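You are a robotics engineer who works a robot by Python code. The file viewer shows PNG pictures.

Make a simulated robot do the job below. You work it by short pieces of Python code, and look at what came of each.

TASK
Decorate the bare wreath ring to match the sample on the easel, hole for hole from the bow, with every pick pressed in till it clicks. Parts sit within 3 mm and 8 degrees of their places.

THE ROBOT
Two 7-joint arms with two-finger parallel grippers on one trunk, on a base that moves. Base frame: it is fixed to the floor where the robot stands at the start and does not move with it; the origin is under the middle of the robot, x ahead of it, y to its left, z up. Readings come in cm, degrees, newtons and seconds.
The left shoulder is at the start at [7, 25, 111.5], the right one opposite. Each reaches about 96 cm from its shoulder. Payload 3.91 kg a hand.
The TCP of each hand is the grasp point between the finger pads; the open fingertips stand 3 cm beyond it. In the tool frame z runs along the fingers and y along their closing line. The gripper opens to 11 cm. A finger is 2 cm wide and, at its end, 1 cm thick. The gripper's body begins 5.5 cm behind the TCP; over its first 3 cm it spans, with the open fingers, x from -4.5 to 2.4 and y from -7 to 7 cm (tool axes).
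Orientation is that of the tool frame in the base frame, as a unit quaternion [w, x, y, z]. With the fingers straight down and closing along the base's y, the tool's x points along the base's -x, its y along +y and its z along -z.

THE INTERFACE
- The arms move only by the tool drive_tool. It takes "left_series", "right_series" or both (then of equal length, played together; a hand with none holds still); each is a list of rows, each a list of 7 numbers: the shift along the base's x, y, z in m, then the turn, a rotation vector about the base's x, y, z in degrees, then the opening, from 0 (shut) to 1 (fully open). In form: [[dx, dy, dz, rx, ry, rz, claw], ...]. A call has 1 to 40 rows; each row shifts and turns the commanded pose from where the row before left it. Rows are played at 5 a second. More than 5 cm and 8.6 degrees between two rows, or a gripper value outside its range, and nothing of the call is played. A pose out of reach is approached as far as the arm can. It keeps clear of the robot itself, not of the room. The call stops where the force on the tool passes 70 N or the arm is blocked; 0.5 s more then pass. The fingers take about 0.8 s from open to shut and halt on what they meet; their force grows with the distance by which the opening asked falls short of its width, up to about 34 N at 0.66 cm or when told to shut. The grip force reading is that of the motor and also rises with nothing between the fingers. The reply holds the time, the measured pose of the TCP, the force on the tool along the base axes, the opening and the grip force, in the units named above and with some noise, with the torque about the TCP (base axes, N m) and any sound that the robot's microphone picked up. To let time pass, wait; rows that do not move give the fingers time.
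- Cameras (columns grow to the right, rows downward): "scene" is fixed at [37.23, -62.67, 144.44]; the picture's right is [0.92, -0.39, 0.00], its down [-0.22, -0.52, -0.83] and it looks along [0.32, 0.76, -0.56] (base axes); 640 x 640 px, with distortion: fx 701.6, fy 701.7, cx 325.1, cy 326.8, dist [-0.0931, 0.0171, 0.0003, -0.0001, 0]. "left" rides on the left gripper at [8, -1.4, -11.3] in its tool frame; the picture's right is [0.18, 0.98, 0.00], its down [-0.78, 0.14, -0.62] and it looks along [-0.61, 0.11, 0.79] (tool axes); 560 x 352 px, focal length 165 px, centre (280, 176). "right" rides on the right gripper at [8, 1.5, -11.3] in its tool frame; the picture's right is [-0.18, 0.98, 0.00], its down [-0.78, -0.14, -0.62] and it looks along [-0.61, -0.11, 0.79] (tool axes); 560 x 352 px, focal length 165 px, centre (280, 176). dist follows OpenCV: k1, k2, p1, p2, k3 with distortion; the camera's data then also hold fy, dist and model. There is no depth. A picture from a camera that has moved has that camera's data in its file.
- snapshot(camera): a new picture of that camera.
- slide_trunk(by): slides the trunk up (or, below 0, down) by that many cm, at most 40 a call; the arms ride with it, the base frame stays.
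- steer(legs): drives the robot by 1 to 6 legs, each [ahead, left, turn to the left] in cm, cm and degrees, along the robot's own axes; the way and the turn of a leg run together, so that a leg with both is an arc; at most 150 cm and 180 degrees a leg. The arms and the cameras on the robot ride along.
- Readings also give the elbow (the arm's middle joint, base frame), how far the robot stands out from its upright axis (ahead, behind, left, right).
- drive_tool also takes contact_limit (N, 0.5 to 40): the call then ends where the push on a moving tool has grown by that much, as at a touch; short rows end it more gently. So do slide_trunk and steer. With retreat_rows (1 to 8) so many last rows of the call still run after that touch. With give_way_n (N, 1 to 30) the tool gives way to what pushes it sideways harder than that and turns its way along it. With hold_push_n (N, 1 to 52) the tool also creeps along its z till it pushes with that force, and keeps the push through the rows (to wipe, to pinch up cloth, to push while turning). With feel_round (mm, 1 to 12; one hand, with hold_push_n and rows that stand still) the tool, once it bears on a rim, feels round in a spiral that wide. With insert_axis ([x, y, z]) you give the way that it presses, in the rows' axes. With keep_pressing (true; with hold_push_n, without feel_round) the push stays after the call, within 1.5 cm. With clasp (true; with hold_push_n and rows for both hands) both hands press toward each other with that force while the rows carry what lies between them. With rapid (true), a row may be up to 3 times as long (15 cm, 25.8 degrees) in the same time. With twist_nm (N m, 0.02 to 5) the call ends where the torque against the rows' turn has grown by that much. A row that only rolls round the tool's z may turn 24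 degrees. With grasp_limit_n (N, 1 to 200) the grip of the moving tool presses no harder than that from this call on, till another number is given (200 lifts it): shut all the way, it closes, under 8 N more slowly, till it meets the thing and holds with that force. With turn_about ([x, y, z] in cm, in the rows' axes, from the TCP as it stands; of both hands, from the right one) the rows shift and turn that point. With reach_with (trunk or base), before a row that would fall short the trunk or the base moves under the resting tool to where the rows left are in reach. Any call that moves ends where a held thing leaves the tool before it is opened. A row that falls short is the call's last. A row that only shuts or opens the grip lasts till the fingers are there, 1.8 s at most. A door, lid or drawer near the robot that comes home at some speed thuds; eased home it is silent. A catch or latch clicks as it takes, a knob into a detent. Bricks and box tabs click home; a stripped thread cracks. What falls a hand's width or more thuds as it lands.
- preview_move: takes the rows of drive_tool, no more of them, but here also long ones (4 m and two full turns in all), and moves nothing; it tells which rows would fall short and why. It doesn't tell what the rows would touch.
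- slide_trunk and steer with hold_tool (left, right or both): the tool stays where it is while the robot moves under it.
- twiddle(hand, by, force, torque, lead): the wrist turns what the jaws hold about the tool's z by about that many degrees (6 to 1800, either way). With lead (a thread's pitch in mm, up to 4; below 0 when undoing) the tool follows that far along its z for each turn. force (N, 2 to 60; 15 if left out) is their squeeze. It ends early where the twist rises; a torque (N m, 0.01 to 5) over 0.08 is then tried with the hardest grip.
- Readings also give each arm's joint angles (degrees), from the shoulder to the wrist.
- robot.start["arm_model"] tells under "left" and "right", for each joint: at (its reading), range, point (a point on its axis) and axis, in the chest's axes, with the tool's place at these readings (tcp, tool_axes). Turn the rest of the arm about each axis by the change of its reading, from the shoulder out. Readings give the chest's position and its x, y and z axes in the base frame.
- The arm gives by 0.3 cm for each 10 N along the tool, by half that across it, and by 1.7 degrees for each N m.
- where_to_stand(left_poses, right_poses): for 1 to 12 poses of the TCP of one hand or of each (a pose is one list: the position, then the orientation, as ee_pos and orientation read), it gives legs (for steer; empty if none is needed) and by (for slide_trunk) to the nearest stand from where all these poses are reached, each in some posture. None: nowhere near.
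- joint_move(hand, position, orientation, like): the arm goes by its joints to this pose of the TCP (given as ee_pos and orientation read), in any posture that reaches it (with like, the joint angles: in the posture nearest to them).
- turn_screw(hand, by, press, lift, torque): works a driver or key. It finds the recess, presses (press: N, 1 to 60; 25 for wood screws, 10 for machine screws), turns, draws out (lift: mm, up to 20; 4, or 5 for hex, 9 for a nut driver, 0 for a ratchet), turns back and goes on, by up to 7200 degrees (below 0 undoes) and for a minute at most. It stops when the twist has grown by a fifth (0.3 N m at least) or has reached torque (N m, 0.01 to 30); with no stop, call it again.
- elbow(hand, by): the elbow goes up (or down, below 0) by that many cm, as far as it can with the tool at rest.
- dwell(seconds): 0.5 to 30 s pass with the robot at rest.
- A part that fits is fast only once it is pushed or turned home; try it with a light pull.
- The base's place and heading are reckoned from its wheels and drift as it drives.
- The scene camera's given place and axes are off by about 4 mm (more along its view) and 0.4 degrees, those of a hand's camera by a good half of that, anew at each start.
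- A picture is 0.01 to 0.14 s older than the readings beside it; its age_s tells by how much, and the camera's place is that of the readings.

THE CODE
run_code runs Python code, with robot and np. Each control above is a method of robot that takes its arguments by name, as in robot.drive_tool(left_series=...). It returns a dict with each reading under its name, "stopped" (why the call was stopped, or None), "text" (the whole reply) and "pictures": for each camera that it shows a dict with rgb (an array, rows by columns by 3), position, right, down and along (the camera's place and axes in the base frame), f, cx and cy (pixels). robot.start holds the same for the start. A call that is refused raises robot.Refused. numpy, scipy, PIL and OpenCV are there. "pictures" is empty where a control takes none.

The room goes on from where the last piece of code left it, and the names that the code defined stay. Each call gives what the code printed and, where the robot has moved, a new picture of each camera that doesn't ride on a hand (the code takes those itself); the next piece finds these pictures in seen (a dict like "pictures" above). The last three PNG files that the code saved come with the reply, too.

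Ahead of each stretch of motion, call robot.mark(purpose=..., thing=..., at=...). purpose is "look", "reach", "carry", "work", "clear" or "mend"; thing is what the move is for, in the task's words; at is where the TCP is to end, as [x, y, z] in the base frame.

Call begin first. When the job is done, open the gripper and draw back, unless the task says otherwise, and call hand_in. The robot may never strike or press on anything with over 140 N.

Request:
begin()

```text
The code runs in /workdir/runs/start0.
t: 0.0
left_ee_pos: [60.07, 23.45, 112.68]
left_orientation: [-0.001, 0.0, 1.0, -0.001]
left_contact_force: [0.3, -0.3, -0.5]
left_wrist_torque: [-0.02, 0.03, 0.04]
left_grip_width: 11.02
left_gripper_force: 0.0
left_joint angles: [96.5, 40.0, -68.6, 92.0, 96.4, -115.3, 54.3]
left_elbow: [38.62, 49.1, 115.99]
right_ee_pos: [46.06, -19.83, 106.53]
right_orientation: [-0.002, -0.001, 1.0, 0.001]
right_contact_force: [-0.1, -0.2, 0.7]
right_wrist_torque: [0.0, 0.0, -0.02]
right_grip_width: 10.97
right_gripper_force: 0.0
right_joint angles: [84.5, 44.8, -58.9, 121.1, -78.9, 115.2, -102.2]
right_elbow: [36.5, -51.95, 109.84]
trunk travel left (down, up): [-55.0, 39.0]
robot x, y, heading: [0.02, -0.18, 0.1]
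stands out: [65.7, 29.0, 57.7, 60.1]
chest position: [0.5, 0.1, 111.53]
chest axes: [[1.0, 0.0, -0.004], [0.0, 1.0, 0.0], [0.004, 0.0, 1.0]]
at 0 s; pictures: scene
```

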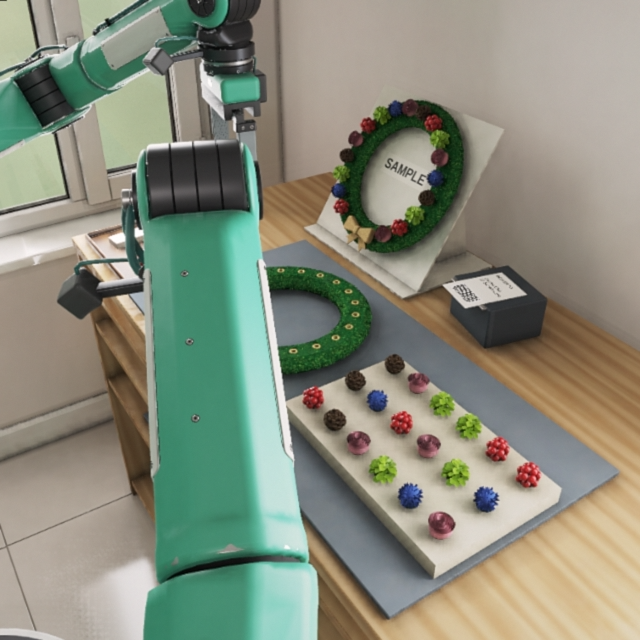

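```python
from PIL import Image
import json
print(robot.start.keys())
for k,v in robot.start.items():
    if k not in('pictures','text'): print(k, v)
def save(p,name,s=1):
    im=Image.fromarray(p['rgb'])
    if s!=1: im=im.resize((int(im.width*s),int(im.height*s)),Image.LANCZOS)
    im.save(name)
P0={}
for c in ['scene','left','right']:
    r=robot.snapshot(camera=c)
    p=r['pictures'][c]; P0[c]=p
    print(c,{k:v for k,v in p.items() if k!='rgb'})
    save(p,c+'.png',2)
```

```text
dict_keys(['stopped', 'text', 't', 'left_ee_pos', 'left_orientation', 'left_contact_force', 'left_wrist_torque', 'left_grip_width', 'left_gripper_force', 'left_joint angles', 'left_elbow', 'right_ee_pos', 'right_orientation', 'right_contact_force', 'right_wrist_torque', 'right_grip_width', 'right_gripper_force', 'right_joint angles', 'right_elbow', 'trunk travel left (down, up)', 'robot x, y, heading', 'stands out', 'chest position', 'chest axes', 'pictures', 'arm_model'])
stopped None
t 0.0
left_ee_pos [60.07, 23.45, 112.68]
left_orientation [-0.001, 0.0, 1.0, -0.001]
left_contact_force [0.3, -0.3, -0.5]
left_wrist_torque [-0.02, 0.03, 0.04]
left_grip_width 11.02
left_gripper_force 0.0
left_joint angles [96.5, 40.0, -68.6, 92.0, 96.4, -115.3, 54.3]
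left_elbow [38.62, 49.1, 115.99]
right_ee_pos [46.06, -19.83, 106.53]
right_orientation [-0.002, -0.001, 1.0, 0.001]
right_contact_force [-0.1, -0.2, 0.7]
right_wrist_torque [0.0, 0.0, -0.02]
right_grip_width 10.97
right_gripper_force 0.0
right_joint angles [84.5, 44.8, -58.9, 121.1, -78.9, 115.2, -102.2]
right_elbow [36.5, -51.95, 109.84]
trunk travel left (down, up) [-55.0, 39.0]
robot x, y, heading [0.02, -0.18, 0.1]
stands out [65.7, 29.0, 57.7, 60.1]
chest position [0.5, 0.1, 111.53]
chest axes [[1.0, 0.0, -0.004], [0.0, 1.0, 0.0], [0.004, 0.0, 1.0]]
arm_model {'left': {'at': [96.54, 40.03, -68.55, 92.01, 96.35, -115.26, 54.35], 'range': [[-66.0, 170.0], [-23.0, 147.0], [-147.0, 147.0], [2.0, 144.0], [-164.0, 164.0], [-115.0, 115.0], [-172.0, 172.0]], 'point': [[6.55, 17.44, 0.06], [6.55, 25.0, 0.06], [15.68, 32.72, 1.14], [38.07, 49.3, 4.54], [45.84, 41.84, 9.85], [59.03, 23.35, 20.67], [59.07, 23.35, 15.17]], 'axis': [[0.0, -1.0, 0.0], [-0.1179, 0.0, 0.993], [-0.7603, -0.6432, -0.0903], [0.3433, -0.28, -0.8965], [-0.5243, 0.7348, -0.4303], [-0.8124, -0.5831, -0.0057], [-0.0069, -0.0001, 1.0]], 'slides': [False, False, False, False, False, False, False], 'tcp': [59.16, 23.35, 1.67], 'tool_axes': [[-1.0, -0.0002, -0.0069], [-0.0002, 1.0, 0.0001], [0.0069, 0.0001, -1.0]]}, 'right': {'at': [84.52, 44.76, -58.9, 121.11, -78.86, 115.18, -102.25], 'range': [[-66.0, 170.0], [-23.0, 147.0], [-147.0, 147.0], [2.0, 144.0], [-164.0, 164.0], [-115.0, 115.0], [-172.0, 172.0]], 'point': [[6.55, -17.44, 0.06], [6.55, -25.0, 0.06], [15.04, -33.45, -0.72], [36.13, -51.95, -1.62], [40.25, -42.05, 3.79], [45.01, -19.8, 14.53], [45.05, -19.8, 9.03]], 'axis': [[0.0, -1.0, 0.0], [-0.0915, 0.0, -0.9958], [0.7071, -0.7041, -0.065], [-0.2838, -0.3668, 0.886], [0.1891, 0.8844, 0.4267], [-0.9772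, 0.2123, -0.007], [0.0071, -0.0002, -1.0]], 'slides': [False, False, False, False, False, False, False], 'tcp': [45.15, -19.81, -4.47], 'tool_axes': [[-1.0, 0.0002, -0.0071], [0.0002, 1.0, -0.0002], [0.0071, -0.0002, -1.0]]}}
scene {'position': array([ 37.23, -62.67, 144.44]), 'right': array([ 0.9226, -0.3857,  0.    ]), 'down': array([-0.2164, -0.5176, -0.8278]), 'along': array([ 0.3193,  0.7638, -0.561 ]), 'f': 701.6, 'cx': 325.1, 'cy': 326.8, 'fy': 701.7, 'dist': array([-0.0931,  0.0171,  0.0003, -0.0001,  0.    ]), 'model': 'radial', 'age_s': 0.111}
left {'position': array([ 51.91,  21.89, 123.96]), 'right': array([-1.777e-01,  9.841e-01,  7.000e-04]), 'down': array([0.777 , 0.1399, 0.6138]), 'along': array([ 0.6039,  0.1095, -0.7895]), 'f': 164.9, 'cx': 280.0, 'cy': 176.0, 'age_s': 0.028}
right {'position': array([ 38.08, -18.29, 117.93]), 'right': array([ 1.788e-01,  9.839e-01, -2.000e-04]), 'down': array([ 0.7757, -0.1409,  0.6151]), 'along': array([ 0.6052, -0.1101, -0.7884]), 'f': 164.9, 'cx': 280.0, 'cy': 176.0, 'age_s': 0.033}
at 0 s; pictures: scene.png, left.png, right.png
```

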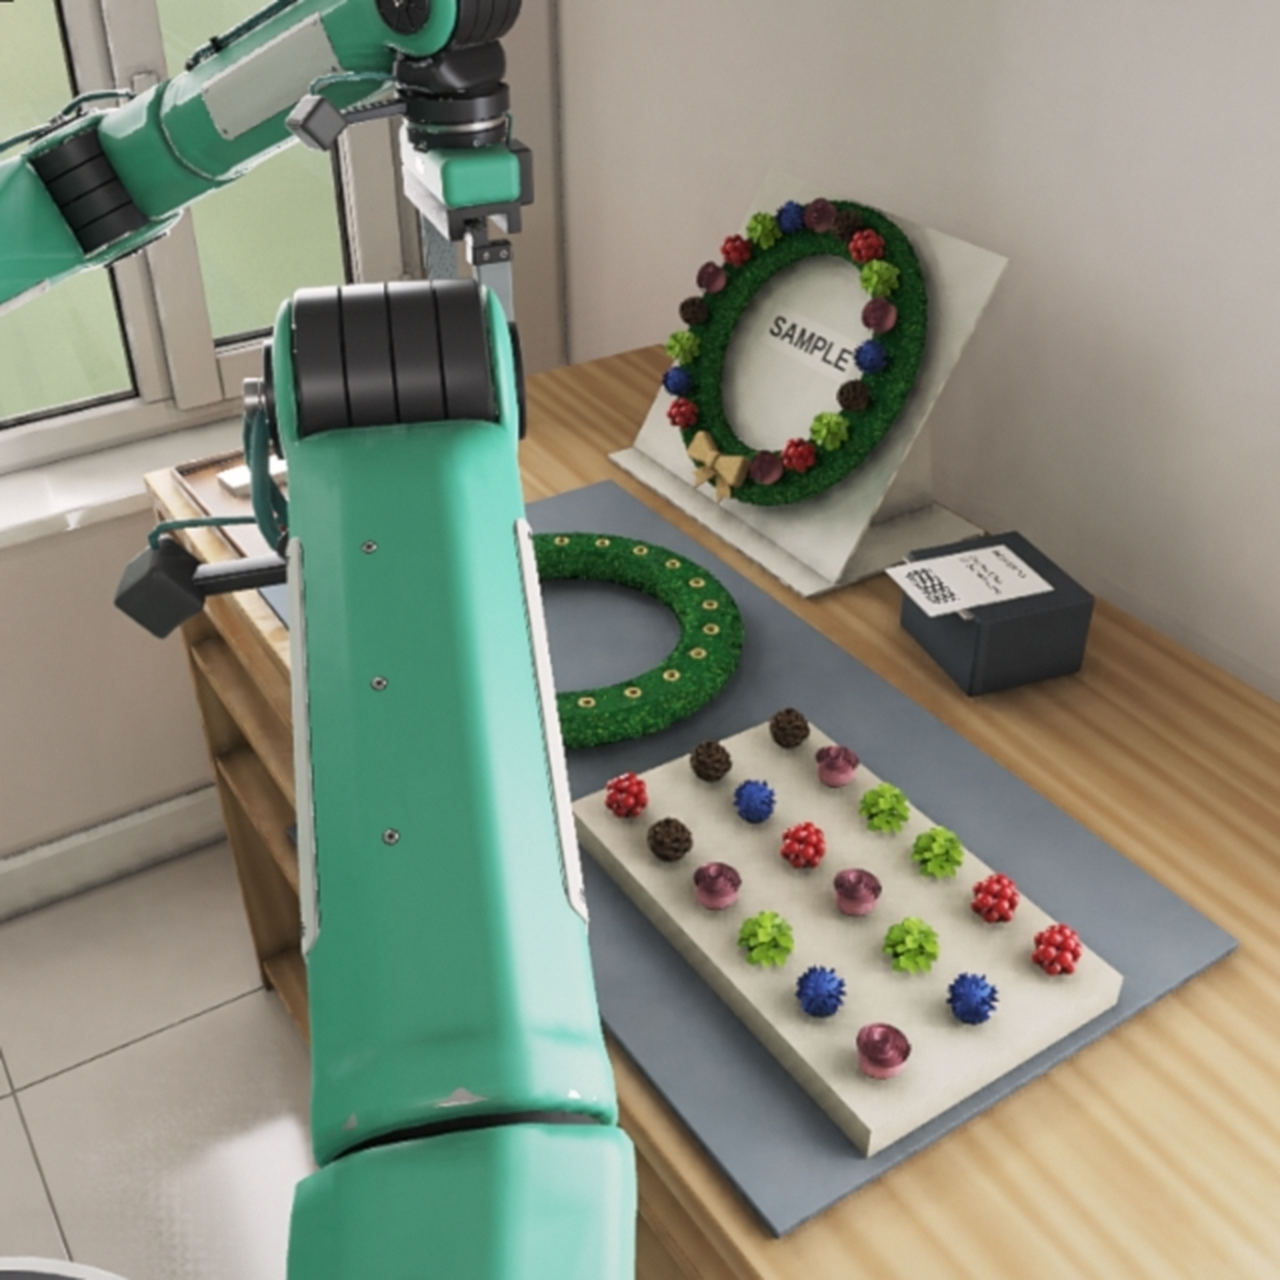

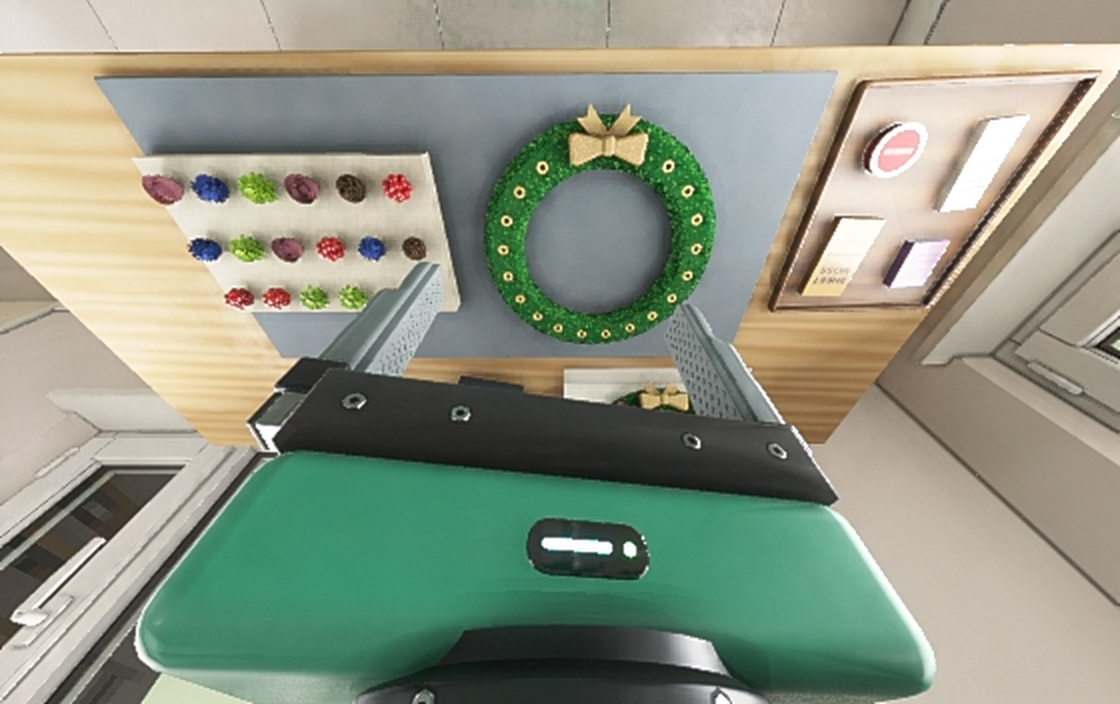

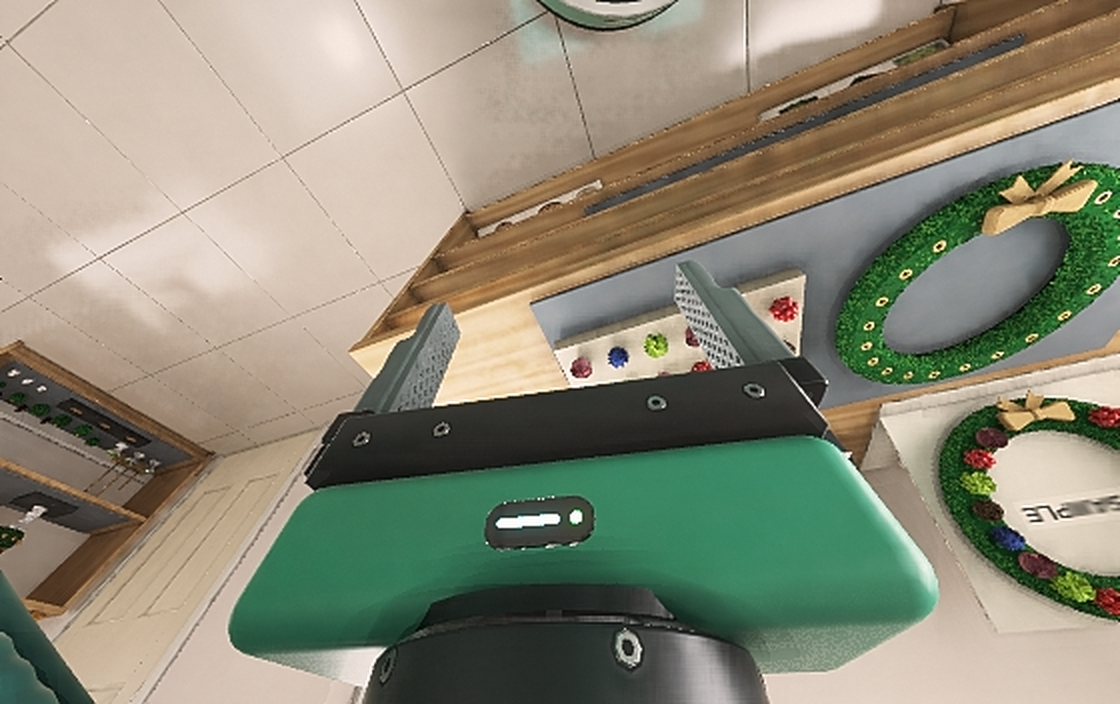

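```python
def crop(p,box,s,name,grid=None):
    im=Image.fromarray(p['rgb'] if isinstance(p,dict) else p).crop(box)
    im=im.resize((int(im.width*s),int(im.height*s)),Image.BICUBIC)
    im.save(name)
def avg(c,n=8):
    ps=[robot.snapshot(camera=c)['pictures'][c] for i in range(n)]
    p=dict(ps[-1]); p['rgb']=np.mean([q['rgb'].astype(float) for q in ps],0).round().astype(np.uint8)
    for k in ['position','right','down','along']:
        p[k]=np.mean([q[k] for q in ps],0)
    return p
A0={c:avg(c) for c in ['scene','left','right']}
crop(A0['scene'],(310,80,510,280),6,'a.png')
crop(A0['scene'],(250,250,580,600),4,'b.png')
crop(A0['left'],(60,30,380,190),5,'c.png')
```

```text
at 0 s; pictures: a.png, b.png, c.png
```

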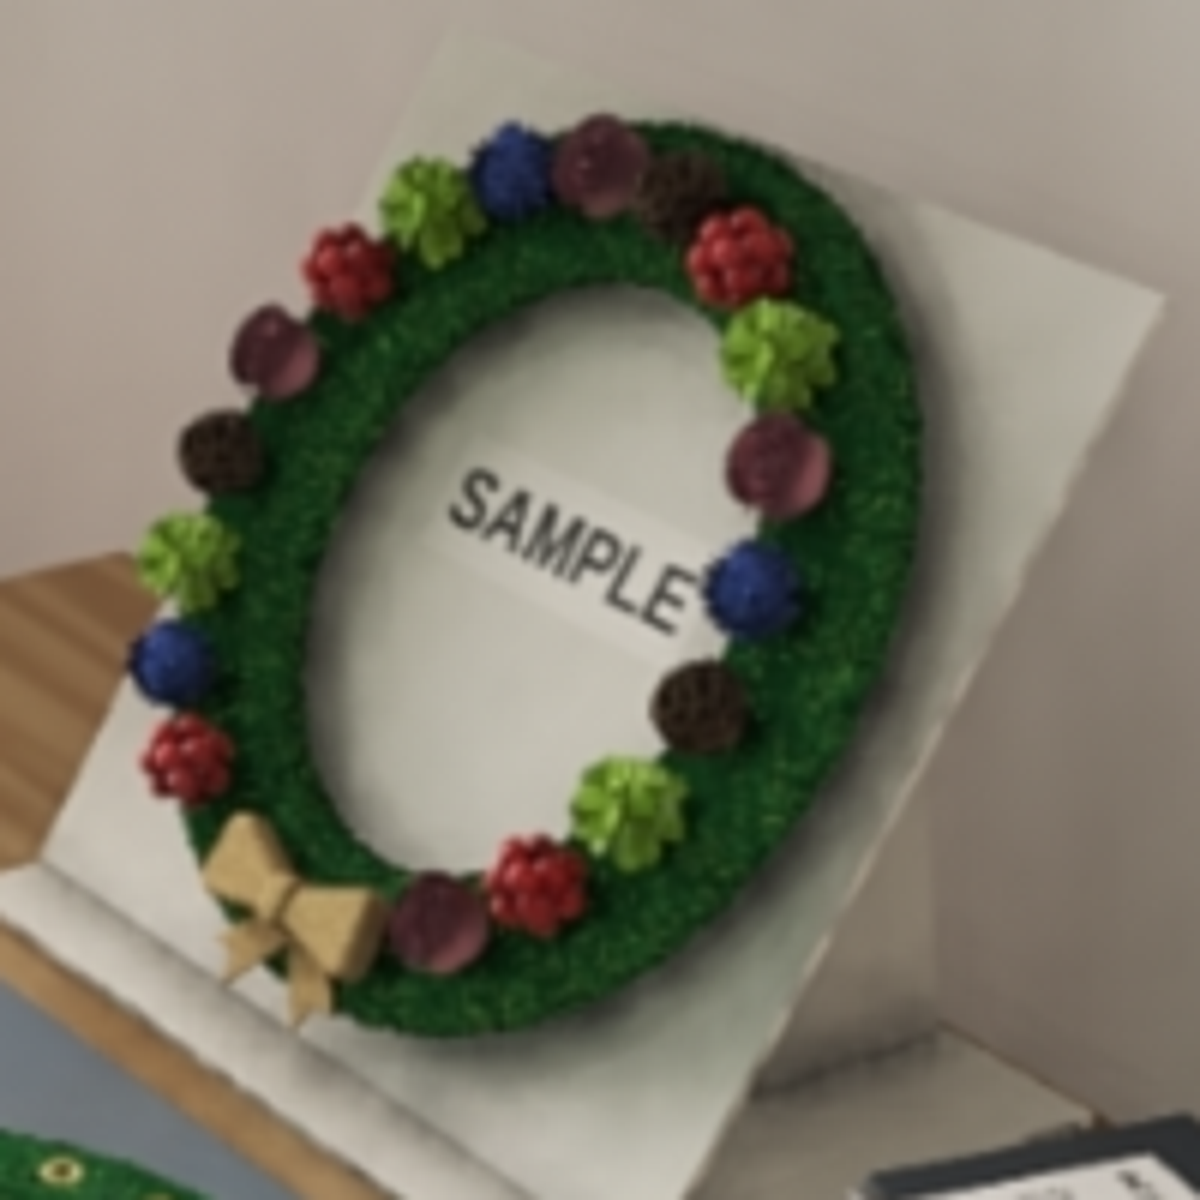

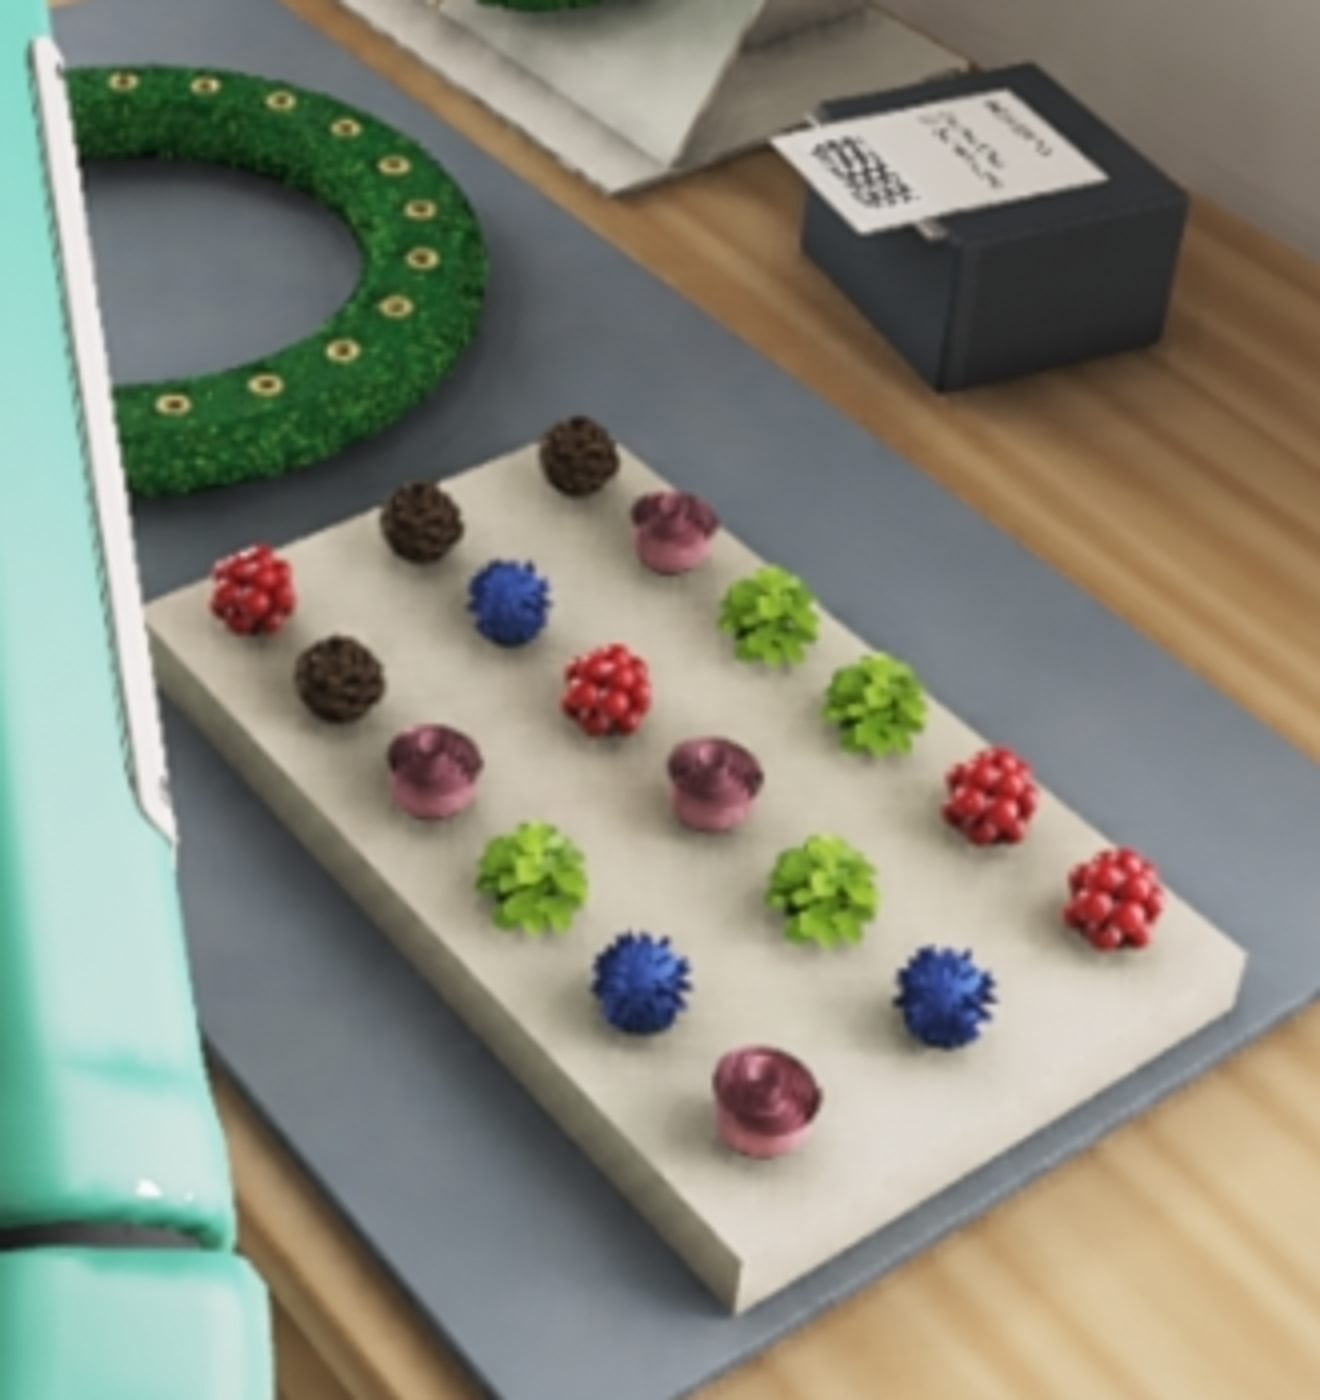

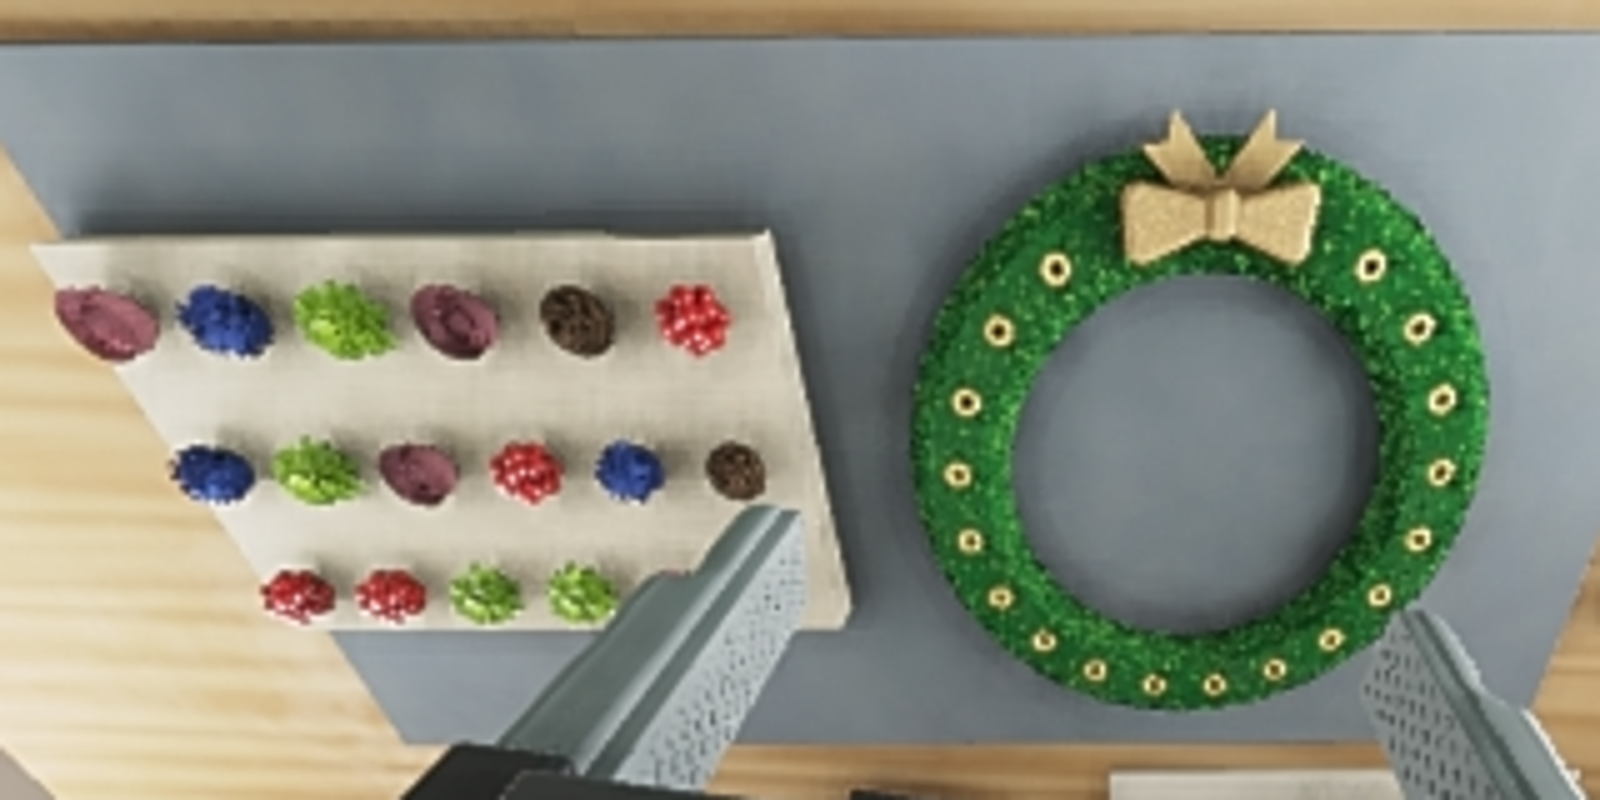

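```python
import cv2
from scipy.optimize import least_squares
from scipy.spatial.transform import Rotation as Rot
from scipy import ndimage as ndi
def Rc(p): return np.array([p['right'],p['down'],p['along']])
def orth(R):
    u,s,vt=np.linalg.svd(R); return u@vt
def proj(p,X):
    X=np.atleast_2d(X); c=(X-p['position'])@orth(Rc(p)).T
    x=c[:,0]/c[:,2]; y=c[:,1]/c[:,2]
    if 'dist' in p:
        k1,k2,p1,p2,k3=p['dist']; r2=x*x+y*y; f=1+k1*r2+k2*r2*r2+k3*r2**3
        x,y=x*f+2*p1*x*y+p2*(r2+2*x*x), y*f+p1*(r2+2*y*y)+2*p2*x*y
    return np.c_[p['f']*x+p['cx'],p.get('fy',p['f'])*y+p['cy']]
def ray(p,uv):
    uv=np.atleast_2d(np.array(uv,float))
    if 'dist' in p:
        K=np.array([[p['f'],0,p['cx']],[0,p['fy'],p['cy']],[0,0,1]])
        xy=cv2.undistortPoints(uv.reshape(-1,1,2),K,np.array(p['dist'])).reshape(-1,2)
    else: xy=(uv-[p['cx'],p['cy']])/p['f']
    d=np.c_[xy,np.ones(len(xy))]@orth(Rc(p)); return d/np.linalg.norm(d,axis=1,keepdims=True)
def onz(p,uv,z):
    d=ray(p,uv); t=(z-p['position'][2])/d[:,2]; return p['position']+d*t[:,None]
def tri(obs):
    A=np.zeros((3,3));b=np.zeros(3)
    for p,uv in obs:
        d=ray(p,uv)[0]; M=np.eye(3)-np.outer(d,d); A+=M; b+=M@p['position']
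    X=np.linalg.solve(A,b); return X,[np.round(proj(p,X)[0]-uv,2) for p,uv in obs]
np.set_printoptions(precision=2,suppress=True,linewidth=160)
# coordinates: continuous (pixel i covers i..i+1)
hl=np.array([(1371,266),(1420,328),(1442,399),(1440,471),(1418,539),(1380,595),(1331,639),(1274,669),(1214,684),(1154,684),(1095,669),(1044,640),(1001,597),(969,541),(958,474),(966,402),(998,331),(1055,269)])/5+[60,30]
hs=np.array([(123,81),(205,85),(281,100),(346,127),(394,164),(421,208),(422,258),(395,306),(342,350),(266,384),(173,404)])/4+[250,250]
for off in range(4,8):
    print(off)
    for i in range(len(hs)):
        X,r=tri([(A0['left'],hl[off+i]),(A0['scene'],hs[i])]); print(off+i,X,r)
crop(A0['right'],(400,60,560,330),5,'a.png')
crop(A0['right'],(260,120,420,200),8,'b.png')
```

```text
4
4 [70.5  42.87 81.15] [array([-3.25,  7.22]), array([-11.  ,   4.36])]
5 [74.68 42.84 79.92] [array([-2.31,  6.22]), array([-9.61,  4.85])]
6 [78.26 41.41 79.13] [array([-1.46,  4.91]), array([-7.56,  4.64])]
7 [80.8  38.64 78.83] [array([-0.82,  3.46]), array([-5.25,  3.72])]
8 [82.02 34.98 78.93] [array([-0.38,  1.98]), array([-2.97,  2.31])]
9 [81.89 30.91 79.33] [array([-0.1 ,  0.58]), array([-0.86,  0.7 ])]
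10 [80.43 26.79 79.94] [array([ 0.14, -0.9 ]), array([ 1.33, -1.09])]
11 [77.94 23.27 80.65] [array([ 0.34, -2.31]), array([ 3.4 , -2.67])]
12 [74.66 20.42 81.4 ] [array([ 0.53, -3.64]), array([ 5.32, -3.89])]
13 [70.86 18.42 82.24] [array([ 0.7 , -4.82]), array([ 6.95, -4.56])]
14 [66.92 17.66 82.88] [array([ 0.86, -5.64]), array([ 7.94, -4.5 ])]
5
5 [71.89 41.71 82.15] [array([-0.41,  1.29]), array([-1.83,  1.02])]
6 [75.2  40.01 82.09] [array([-0.3 ,  1.19]), array([-1.68,  1.1 ])]
7 [77.79 37.31 82.16] [array([-0.24,  1.11]), array([-1.56,  1.15])]
8 [79.51 34.   82.18] [array([-0.2 ,  1.09]), array([-1.54,  1.21])]
9 [80.16 30.35 82.18] [array([-0.19,  1.08]), array([-1.54,  1.25])]
10 [79.67 26.56 82.27] [array([-0.19,  1.14]), array([-1.65,  1.32])]
11 [78.19 23.22 82.19] [array([-0.19,  1.09]), array([-1.6 ,  1.22])]
12 [75.72 20.41 82.27] [array([-0.2 ,  1.09]), array([-1.63,  1.15])]
13 [72.55 18.34 82.37] [array([-0.21,  1.13]), array([-1.69,  1.06])]
14 [68.99 17.46 82.33] [array([-0.26,  1.36]), array([-2.02,  1.09])]
15 [65.28 17.58 82.39] [array([-0.29,  1.42]), array([-2.04,  0.92])]
6
6 [72.18 38.66 84.61] [array([ 0.84, -3.93]), array([ 5.09, -3.6 ])]
7 [74.72 36.05 85.05] [array([ 0.5 , -2.77]), array([ 3.58, -2.79])]
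8 [76.67 33.02 85.21] [array([ 0.22, -1.35]), array([ 1.77, -1.44])]
9 [77.88 29.74 85.07] [array([-0.03,  0.16]), array([-0.21,  0.17])]
10 [78.15 26.28 84.83] [array([-0.29,  1.65]), array([-2.3 ,  1.83])]
11 [77.53 23.14 84.38] [array([-0.6 ,  3.18]), array([-4.59,  3.43])]
12 [75.95 20.38 83.84] [array([-0.92,  4.56]), array([-6.8 ,  4.63])]
13 [73.49 18.25 83.41] [array([-1.28,  5.94]), array([-9.03,  5.43])]
14 [70.5  17.25 82.76] [array([-1.7 ,  7.37]), array([-11.29,   5.77])]
15 [67.16 17.25 82.18] [array([-2.08,  8.45]), array([-12.78,   5.38])]
16 [63.77 18.41 81.6 ] [array([-2.41,  9.  ]), array([-13.18,   4.43])]
7
7 [71.68 34.82 87.53] [array([ 1.16, -8.13]), array([ 9.61, -7.93])]
8 [73.73 32.06 87.85] [array([ 0.74, -5.39]), array([ 6.5 , -5.53])]
9 [75.27 29.12 87.77] [array([ 0.35, -2.37]), array([ 2.96, -2.5 ])]
10 [76.11 25.98 87.41] [array([-0.12,  0.7 ]), array([-0.92,  0.74])]
11 [76.18 23.06 86.73] [array([-0.7 ,  3.71]), array([-5.14,  3.83])]
12 [75.37 20.39 85.95] [array([-1.44,  6.7 ]), array([-9.75,  6.54])]
13 [73.7  18.23 85.05] [array([-2.25,  9.48]), array([-14.34,   8.39])]
14 [71.34 17.1  84.01] [array([-3.21, 12.26]), array([-19.  ,   9.31])]
15 [68.52 16.93 82.92] [array([-4.13, 14.53]), array([-22.59,   8.98])]
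16 [65.51 17.94 81.76] [array([-4.98, 16.07]), array([-24.56,   7.61])]
17 [62.55 20.18 80.51] [array([-5.64, 16.39]), array([-24.33,   5.64])]
at 0 s; pictures: a.png, b.png
```

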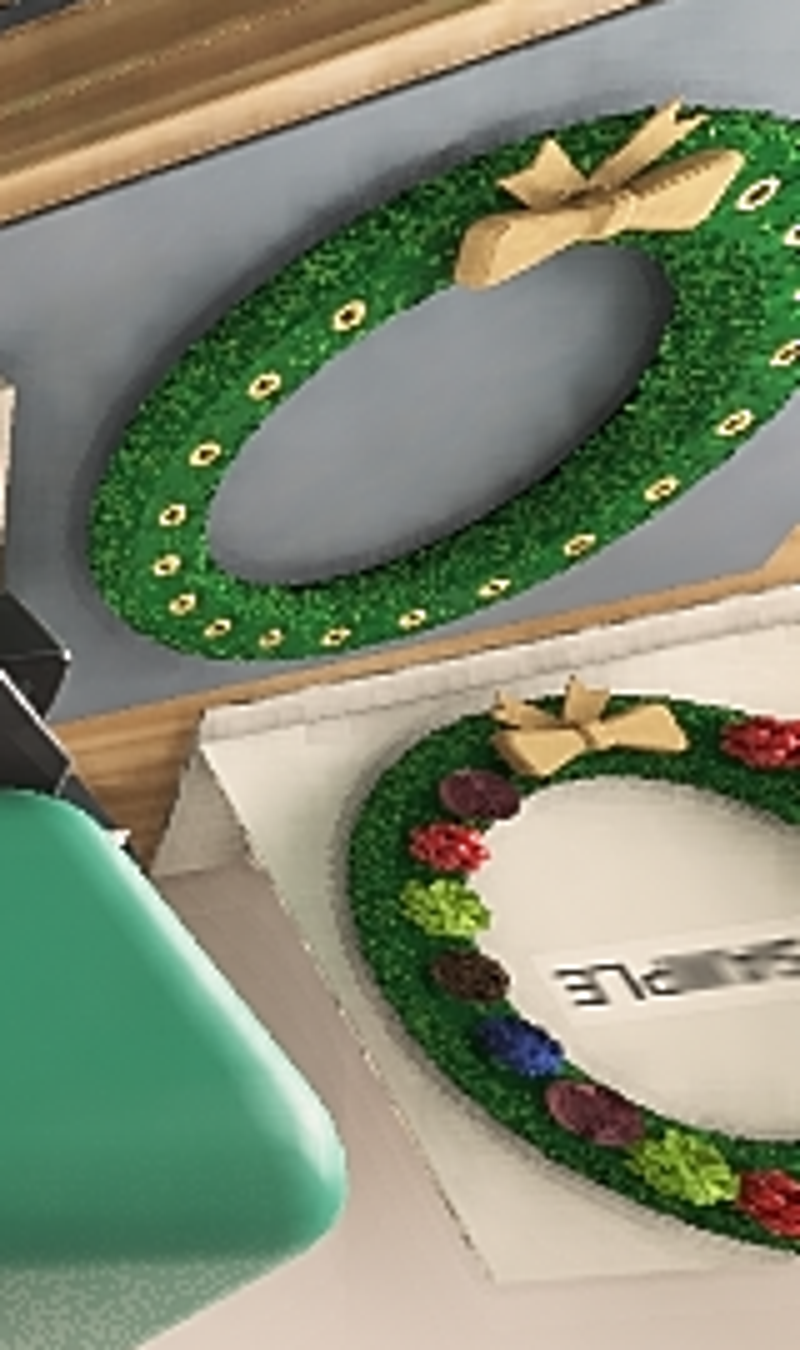

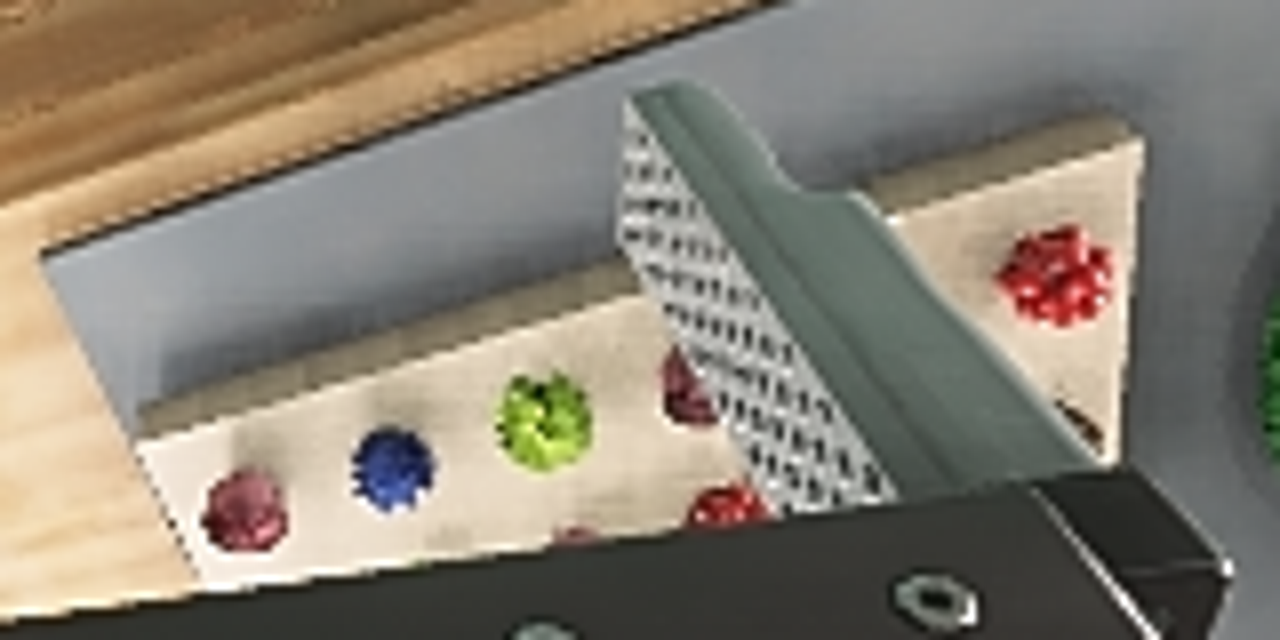

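```python
hr={17:(349,316),16:(265,386),15:(204,454),14:(173,514),13:(166,565),12:(182,603),11:(218,628),10:(271,637),9:(336,635),8:(413,618),7:(495,587),6:(580,545),5:(661,488),4:(735,422),0:(758,193)}
hr={k:np.array(v)/5+[400,60] for k,v in hr.items()}
for k in sorted(hr):
    obs=[(A0['left'],hl[k]),(A0['right'],hr[k])]
    if 5<=k<=15: obs.append((A0['scene'],hs[k-5]))
    print(k,*tri(obs))
# picks: rows r=0 (near) ..2 ; col 0 = nearest ring
ps={(0,0):(253,591),(0,1):(340,679),(0,2):(435,771),(0,3):(532,879),(0,4):(641,984),(0,5):(767,1100),
    (1,0):(422,522),(1,1):(510,603),(1,2):(607,691),(1,3):(715,783),(1,4):(822,891),(1,5):(945,997),
    (2,0):(579,456),(2,1):(675,531),(2,2):(769,616),(2,3):(875,705),(2,4):(991,796),(2,5):(1114,899)}
ps={k:np.array(v)/4+250 for k,v in ps.items()}
pl={(0,0):(693,319),(0,1):(577,320),(0,2):(455,321),(0,3):(345,320),(0,4):(225,321),(0,5):(106,324),
    (1,0):(736,471),(1,1):(630,471),(1,2):(526,472),(1,3):(419,474),(1,4):(317,471),(1,5):(212,474),
    (2,2):(582,593),(2,3):(486,594),(2,4):(391,595),(2,5):(298,596)}
pl={k:np.array(v)/5+[60,30] for k,v in pl.items()}
pr={(0,0):(1057,276),(0,3):(544,421),(0,4):(393,468),(0,5):(245,511)}
pr={k:np.array(v)/8+[260,120] for k,v in pr.items()}
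for k in pl:
    obs=[(A0['left'],pl[k]),(A0['scene'],ps[k])]
    if k in pr: obs.append((A0['right'],pr[k]))
    print(k,*tri(obs))
print('board')
print(*tri([(A0['left'],np.array((31,246))/5+[60,30]),(A0['scene'],np.array((741,1261))/4+250),(A0['right'],np.array((136,441))/8+[260,120])]))
print(*tri([(A0['left'],np.array((755,240))/5+[60,30]),(A0['scene'],np.array((143,608))/4+250),(A0['right'],np.array((1143,137))/8+[260,120])]))
print('mat',*tri([(A0['left'],np.array((95,77))/2),(A0['scene'],np.array((779,1232))/2),(A0['right'],np.array((41,260))/8+[260,120])]))
print('mat',*tri([(A0['left'],np.array((405,742))/5+[60,30]),(A0['scene'],np.array((1237,943))/2)]))
```

```text
0 [56.09 35.12 81.46] [array([-0.38,  0.56]), array([ 0.74, -0.67])]
4 [68.24 42.83 81.23] [array([-0.08,  0.1 ]), array([ 0.12, -0.13])]
5 [72.   41.98 81.64] [array([-0.14,  0.92]), array([1.42, 0.96]), array([-1.62,  2.66])]
6 [75.31 40.22 81.68] [array([-0.08,  0.85]), array([1.09, 0.85]), array([-1.5 ,  2.47])]
7 [77.89 37.52 81.7 ] [array([0.1 , 0.62]), array([0.97, 1.2 ]), array([-1.53,  2.75])]
8 [79.58 34.17 81.76] [array([0.12, 0.58]), array([0.83, 1.19]), array([-1.55,  2.74])]
9 [80.24 30.48 81.76] [array([0.08, 0.58]), array([0.96, 1.16]), array([-1.46,  2.88])]
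10 [79.71 26.67 81.85] [array([0.14, 0.54]), array([0.84, 1.36]), array([-1.74,  3.07])]
11 [78.24 23.27 81.84] [array([0.  , 0.62]), array([0.94, 1.02]), array([-1.48,  2.83])]
12 [75.77 20.43 81.9 ] [array([-0.02,  0.6 ]), array([1.08, 1.08]), array([-1.48,  2.97])]
13 [72.56 18.35 82.02] [array([-0.01,  0.6 ]), array([1.  , 1.15]), array([-1.67,  2.9 ])]
14 [68.99 17.45 81.99] [array([-0.12,  0.86]), array([1.08, 1.07]), array([-1.98,  2.96])]
15 [65.28 17.55 82.04] [array([-0.25,  1.  ]), array([1.36, 0.88]), array([-1.85,  2.87])]
16 [61.68 18.76 81.73] [array([-0.12,  0.25]), array([ 0.16, -0.26])]
17 [58.69 21.02 81.65] [array([-0.2 ,  0.42]), array([ 0.31, -0.44])]
(0, 0) [63.51  5.18 83.08] [array([-0.2 ,  1.13]), array([-2.38,  3.03]), array([1.05, 0.97])]
(0, 1) [64.53  0.1  83.3 ] [array([-0.1 ,  1.62]), array([-2.39,  1.15])]
(0, 2) [65.48 -5.19 83.5 ] [array([-0.05,  1.58]), array([-2.39,  1.24])]
(0, 3) [ 66.31 -10.35  83.05] [array([-0.05,  0.88]), array([-2.39,  2.69]), array([0.53, 0.83])]
(0, 4) [ 67.22 -15.48  83.3 ] [array([0.09, 0.86]), array([-2.58,  2.61]), array([0.37, 0.85])]
(0, 5) [ 68.27 -20.69  83.39] [array([0.29, 0.85]), array([-3.25,  3.19]), array([0.34, 1.16])]
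(1, 0) [70.44  6.53 83.24] [array([-0.17,  1.35]), array([-2.07,  1.24])]
(1, 1) [71.32  1.32 83.33] [array([-0.13,  1.26]), array([-1.96,  1.24])]
(1, 2) [72.29 -3.84 83.32] [array([-0.11,  1.2 ]), array([-1.92,  1.27])]
(1, 3) [73.3  -9.07 83.46] [array([-0.1 ,  1.25]), array([-2.07,  1.42])]
(1, 4) [ 74.1  -14.21  83.28] [array([-0.08,  1.12]), array([-1.91,  1.35])]
(1, 5) [ 75.11 -19.32  83.43] [array([-0.07,  1.05]), array([-1.84,  1.34])]
(2, 2) [79.11 -2.55 83.17] [array([-0.14,  1.13]), array([-1.85,  1.48])]
(2, 3) [80.03 -7.76 83.23] [array([-0.12,  0.97]), array([-1.63,  1.34])]
(2, 4) [ 80.98 -12.9   83.35] [array([-0.14,  1.08]), array([-1.88,  1.57])]
(2, 5) [ 81.96 -18.02  83.32] [array([-0.12,  0.97]), array([-1.74,  1.49])]
board
[ 65.86 -24.02  81.69] [array([-0.08,  0.24]), array([-2.27,  3.01]), array([0.61, 1.1 ])]
[60.21  7.64 81.45] [array([-0.15,  1.59]), array([-3.7 ,  3.17]), array([0.82, 1.4 ])]
mat [ 59.33 -26.11  79.3 ] [array([0.13, 1.85]), array([-3.76,  2.46]), array([0.35, 0.43])]
mat [ 96.05 -19.34  79.27] [array([-0.14,  0.76]), array([-1.45,  1.48])]
at 0 s; pictures: none, as the robot has not moved
```

```python
th=np.radians(10.3); U=np.array([np.cos(th),np.sin(th),0]); V=np.array([-np.sin(th),np.cos(th),0])
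def uv_(X): X=np.atleast_2d(X); return np.c_[X@U,X@V,X[:,2]]
print('table edge',uv_(onz(A0['left'],np.array([(10,54),(560,47),(1100,43)])/2,79.0)))
print('table edge r',uv_(onz(A0['right'],np.array([(352,350),(900,152)])/2,79.0)))
for z in (0,10,20,30): print('base front z',z,onz(A0['right'],np.array([(545,8),(605,30),(675,5)])/2,z))
print('shelf foot',uv_(onz(A0['right'],np.array([(466,212)])/2,0)), uv_(onz(A0['scene'],np.array([(268,988)])/2,0)))
# sample
for s,r in [((438,922),(479,795)),((537,884),(449,847)),((629,810),(446,908)),((700,706),(471,976)),((752,590),(520,1045)),((778,466),(594,1113)),((780,352),(685,1168)),((280,900),(592,738))]:
    X,e=tri([(A0['scene'],np.array(s)/6+[310,80]),(A0['right'],np.array(r)/5+[400,60])]); print(uv_(X),e)
print('easel foot',uv_(onz(A0['scene'],np.array([(806,597),(610,458)])/2,79)))
print('box',uv_(onz(A0['scene'],np.array([(972,695),(902,630),(1082,670)])/2,79)))
def quat_yaw(deg):
    R=Rot.from_euler('z',deg,degrees=True)*Rot.from_quat([0,1,0,0])
    q=R.as_quat(); return [q[3],q[0],q[1],q[2]]
poses=[[82,-18,85.2]+quat_yaw(10),[68.3,-20.7,85.2]+quat_yaw(10),[80.2,30.4,85.2]+quat_yaw(80),[72,42,85.2]+quat_yaw(-20),[56,35,85.2]+quat_yaw(60),[78,37.5,90]+quat_yaw(-50),[82,-18,91]+quat_yaw(-60),[82,-18,91]+quat_yaw(80)]
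print(robot.where_to_stand(left_poses=poses))
```

```text
table edge [[ 51.59 -43.45  79.  ]
 [ 51.13  12.29  79.  ]
 [ 50.9   66.28  79.  ]]
table edge r [[ 51.37 -64.38  79.  ]
 [ 50.65   5.91  79.  ]]
base front z 0 [[ 20.59 -18.94   0.  ]
 [ 27.23  -4.56   0.  ]
 [ 25.87  13.02   0.  ]]
base front z 10 [[ 22.07 -18.89  10.  ]
 [ 28.15  -5.73  10.  ]
 [ 26.91  10.37  10.  ]]
base front z 20 [[ 23.56 -18.83  20.  ]
 [ 29.07  -6.89  20.  ]
 [ 27.94   7.71  20.  ]]
base front z 30 [[ 25.04 -18.78  30.  ]
 [ 29.99  -8.06  30.  ]
 [ 28.98   5.06  30.  ]]
shelf foot [[ 52.42 -65.89   0.  ]] [[53.12 70.5   0.  ]]
[[98.55 24.38 85.33]] [array([0.39, 1.8 ]), array([1.6 , 0.69])]
[[99.99 21.44 87.49]] [array([0.38, 1.7 ]), array([1.47, 0.68])]
[[101.86  19.61  90.23]] [array([0.41, 1.67]), array([1.46, 0.71])]
[[103.5   18.63  93.57]] [array([0.5 , 1.75]), array([1.61, 0.81])]
[[105.37  18.87  96.78]] [array([0.51, 1.55]), array([1.54, 0.78])]
[[107.17  20.17  99.88]] [array([0.52, 1.36]), array([1.52, 0.76])]
[[109.38  22.92 102.17]] [array([0.52, 1.21]), array([1.52, 0.74])]
[[97.43 31.23 83.59]] [array([0.39, 1.51]), array([1.55, 0.54])]
easel foot [[94.43 12.66 79.  ]
 [94.38 45.66 79.  ]]
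box [[ 96.39  -6.3   79.  ]
 [ 98.02   3.97  79.  ]
 [106.55  -8.72  79.  ]]
{'stopped': None, 'text': 'legs: [[22.5, -15.0, 0.0]]\nby: 0.0', 'legs': [[22.5, -15.0, 0.0]], 'by': 0.0, 'pictures': {}}
at 0 s; pictures: scene
```

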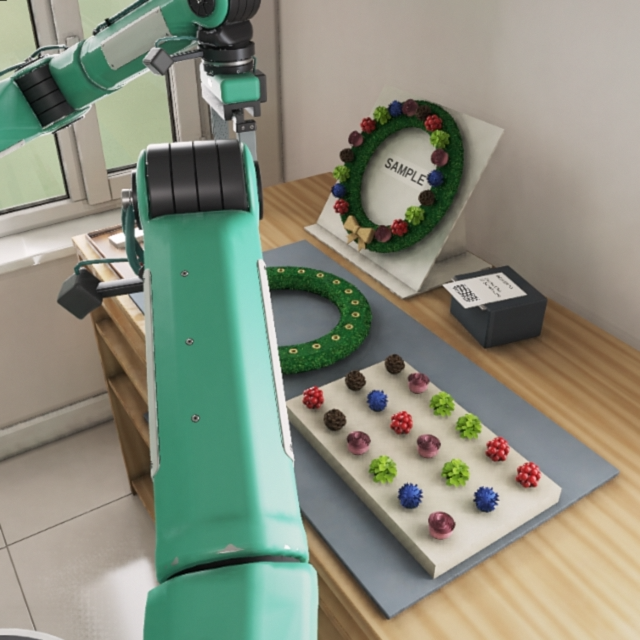

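```python
r=robot.snapshot(camera='left'); print(r.keys()); print(r['text'])
ps_=[robot.snapshot(camera='left')['pictures']['left'] for i in range(6)]
for p in ps_: print(np.round(p['position'],3).tolist(),p['right'].tolist(),p['along'].tolist())
crop(A0['left'],(160,115,400,215),6,'a.png')
im=Image.fromarray(A0['left']['rgb']).crop((235,45,365,180)).resize((1300,1350),Image.NEAREST); im.save('b.png')
```

```text
dict_keys(['stopped', 'text', 'taken', 'pictures'])
taken
[51.91, 21.89, 123.96] [-0.1777, 0.9841, 0.0007] [0.6039, 0.1095, -0.7895]
[51.91, 21.89, 123.96] [-0.1777, 0.9841, 0.0007] [0.6039, 0.1095, -0.7895]
[51.91, 21.89, 123.96] [-0.1777, 0.9841, 0.0007] [0.6039, 0.1095, -0.7895]
[51.91, 21.89, 123.96] [-0.1777, 0.9841, 0.0007] [0.6039, 0.1095, -0.7895]
[51.91, 21.89, 123.96] [-0.1777, 0.9841, 0.0007] [0.6039, 0.1095, -0.7895]
[51.91, 21.89, 123.96] [-0.1777, 0.9841, 0.0007] [0.6039, 0.1095, -0.7895]
at 0 s; pictures: a.png, b.png
```

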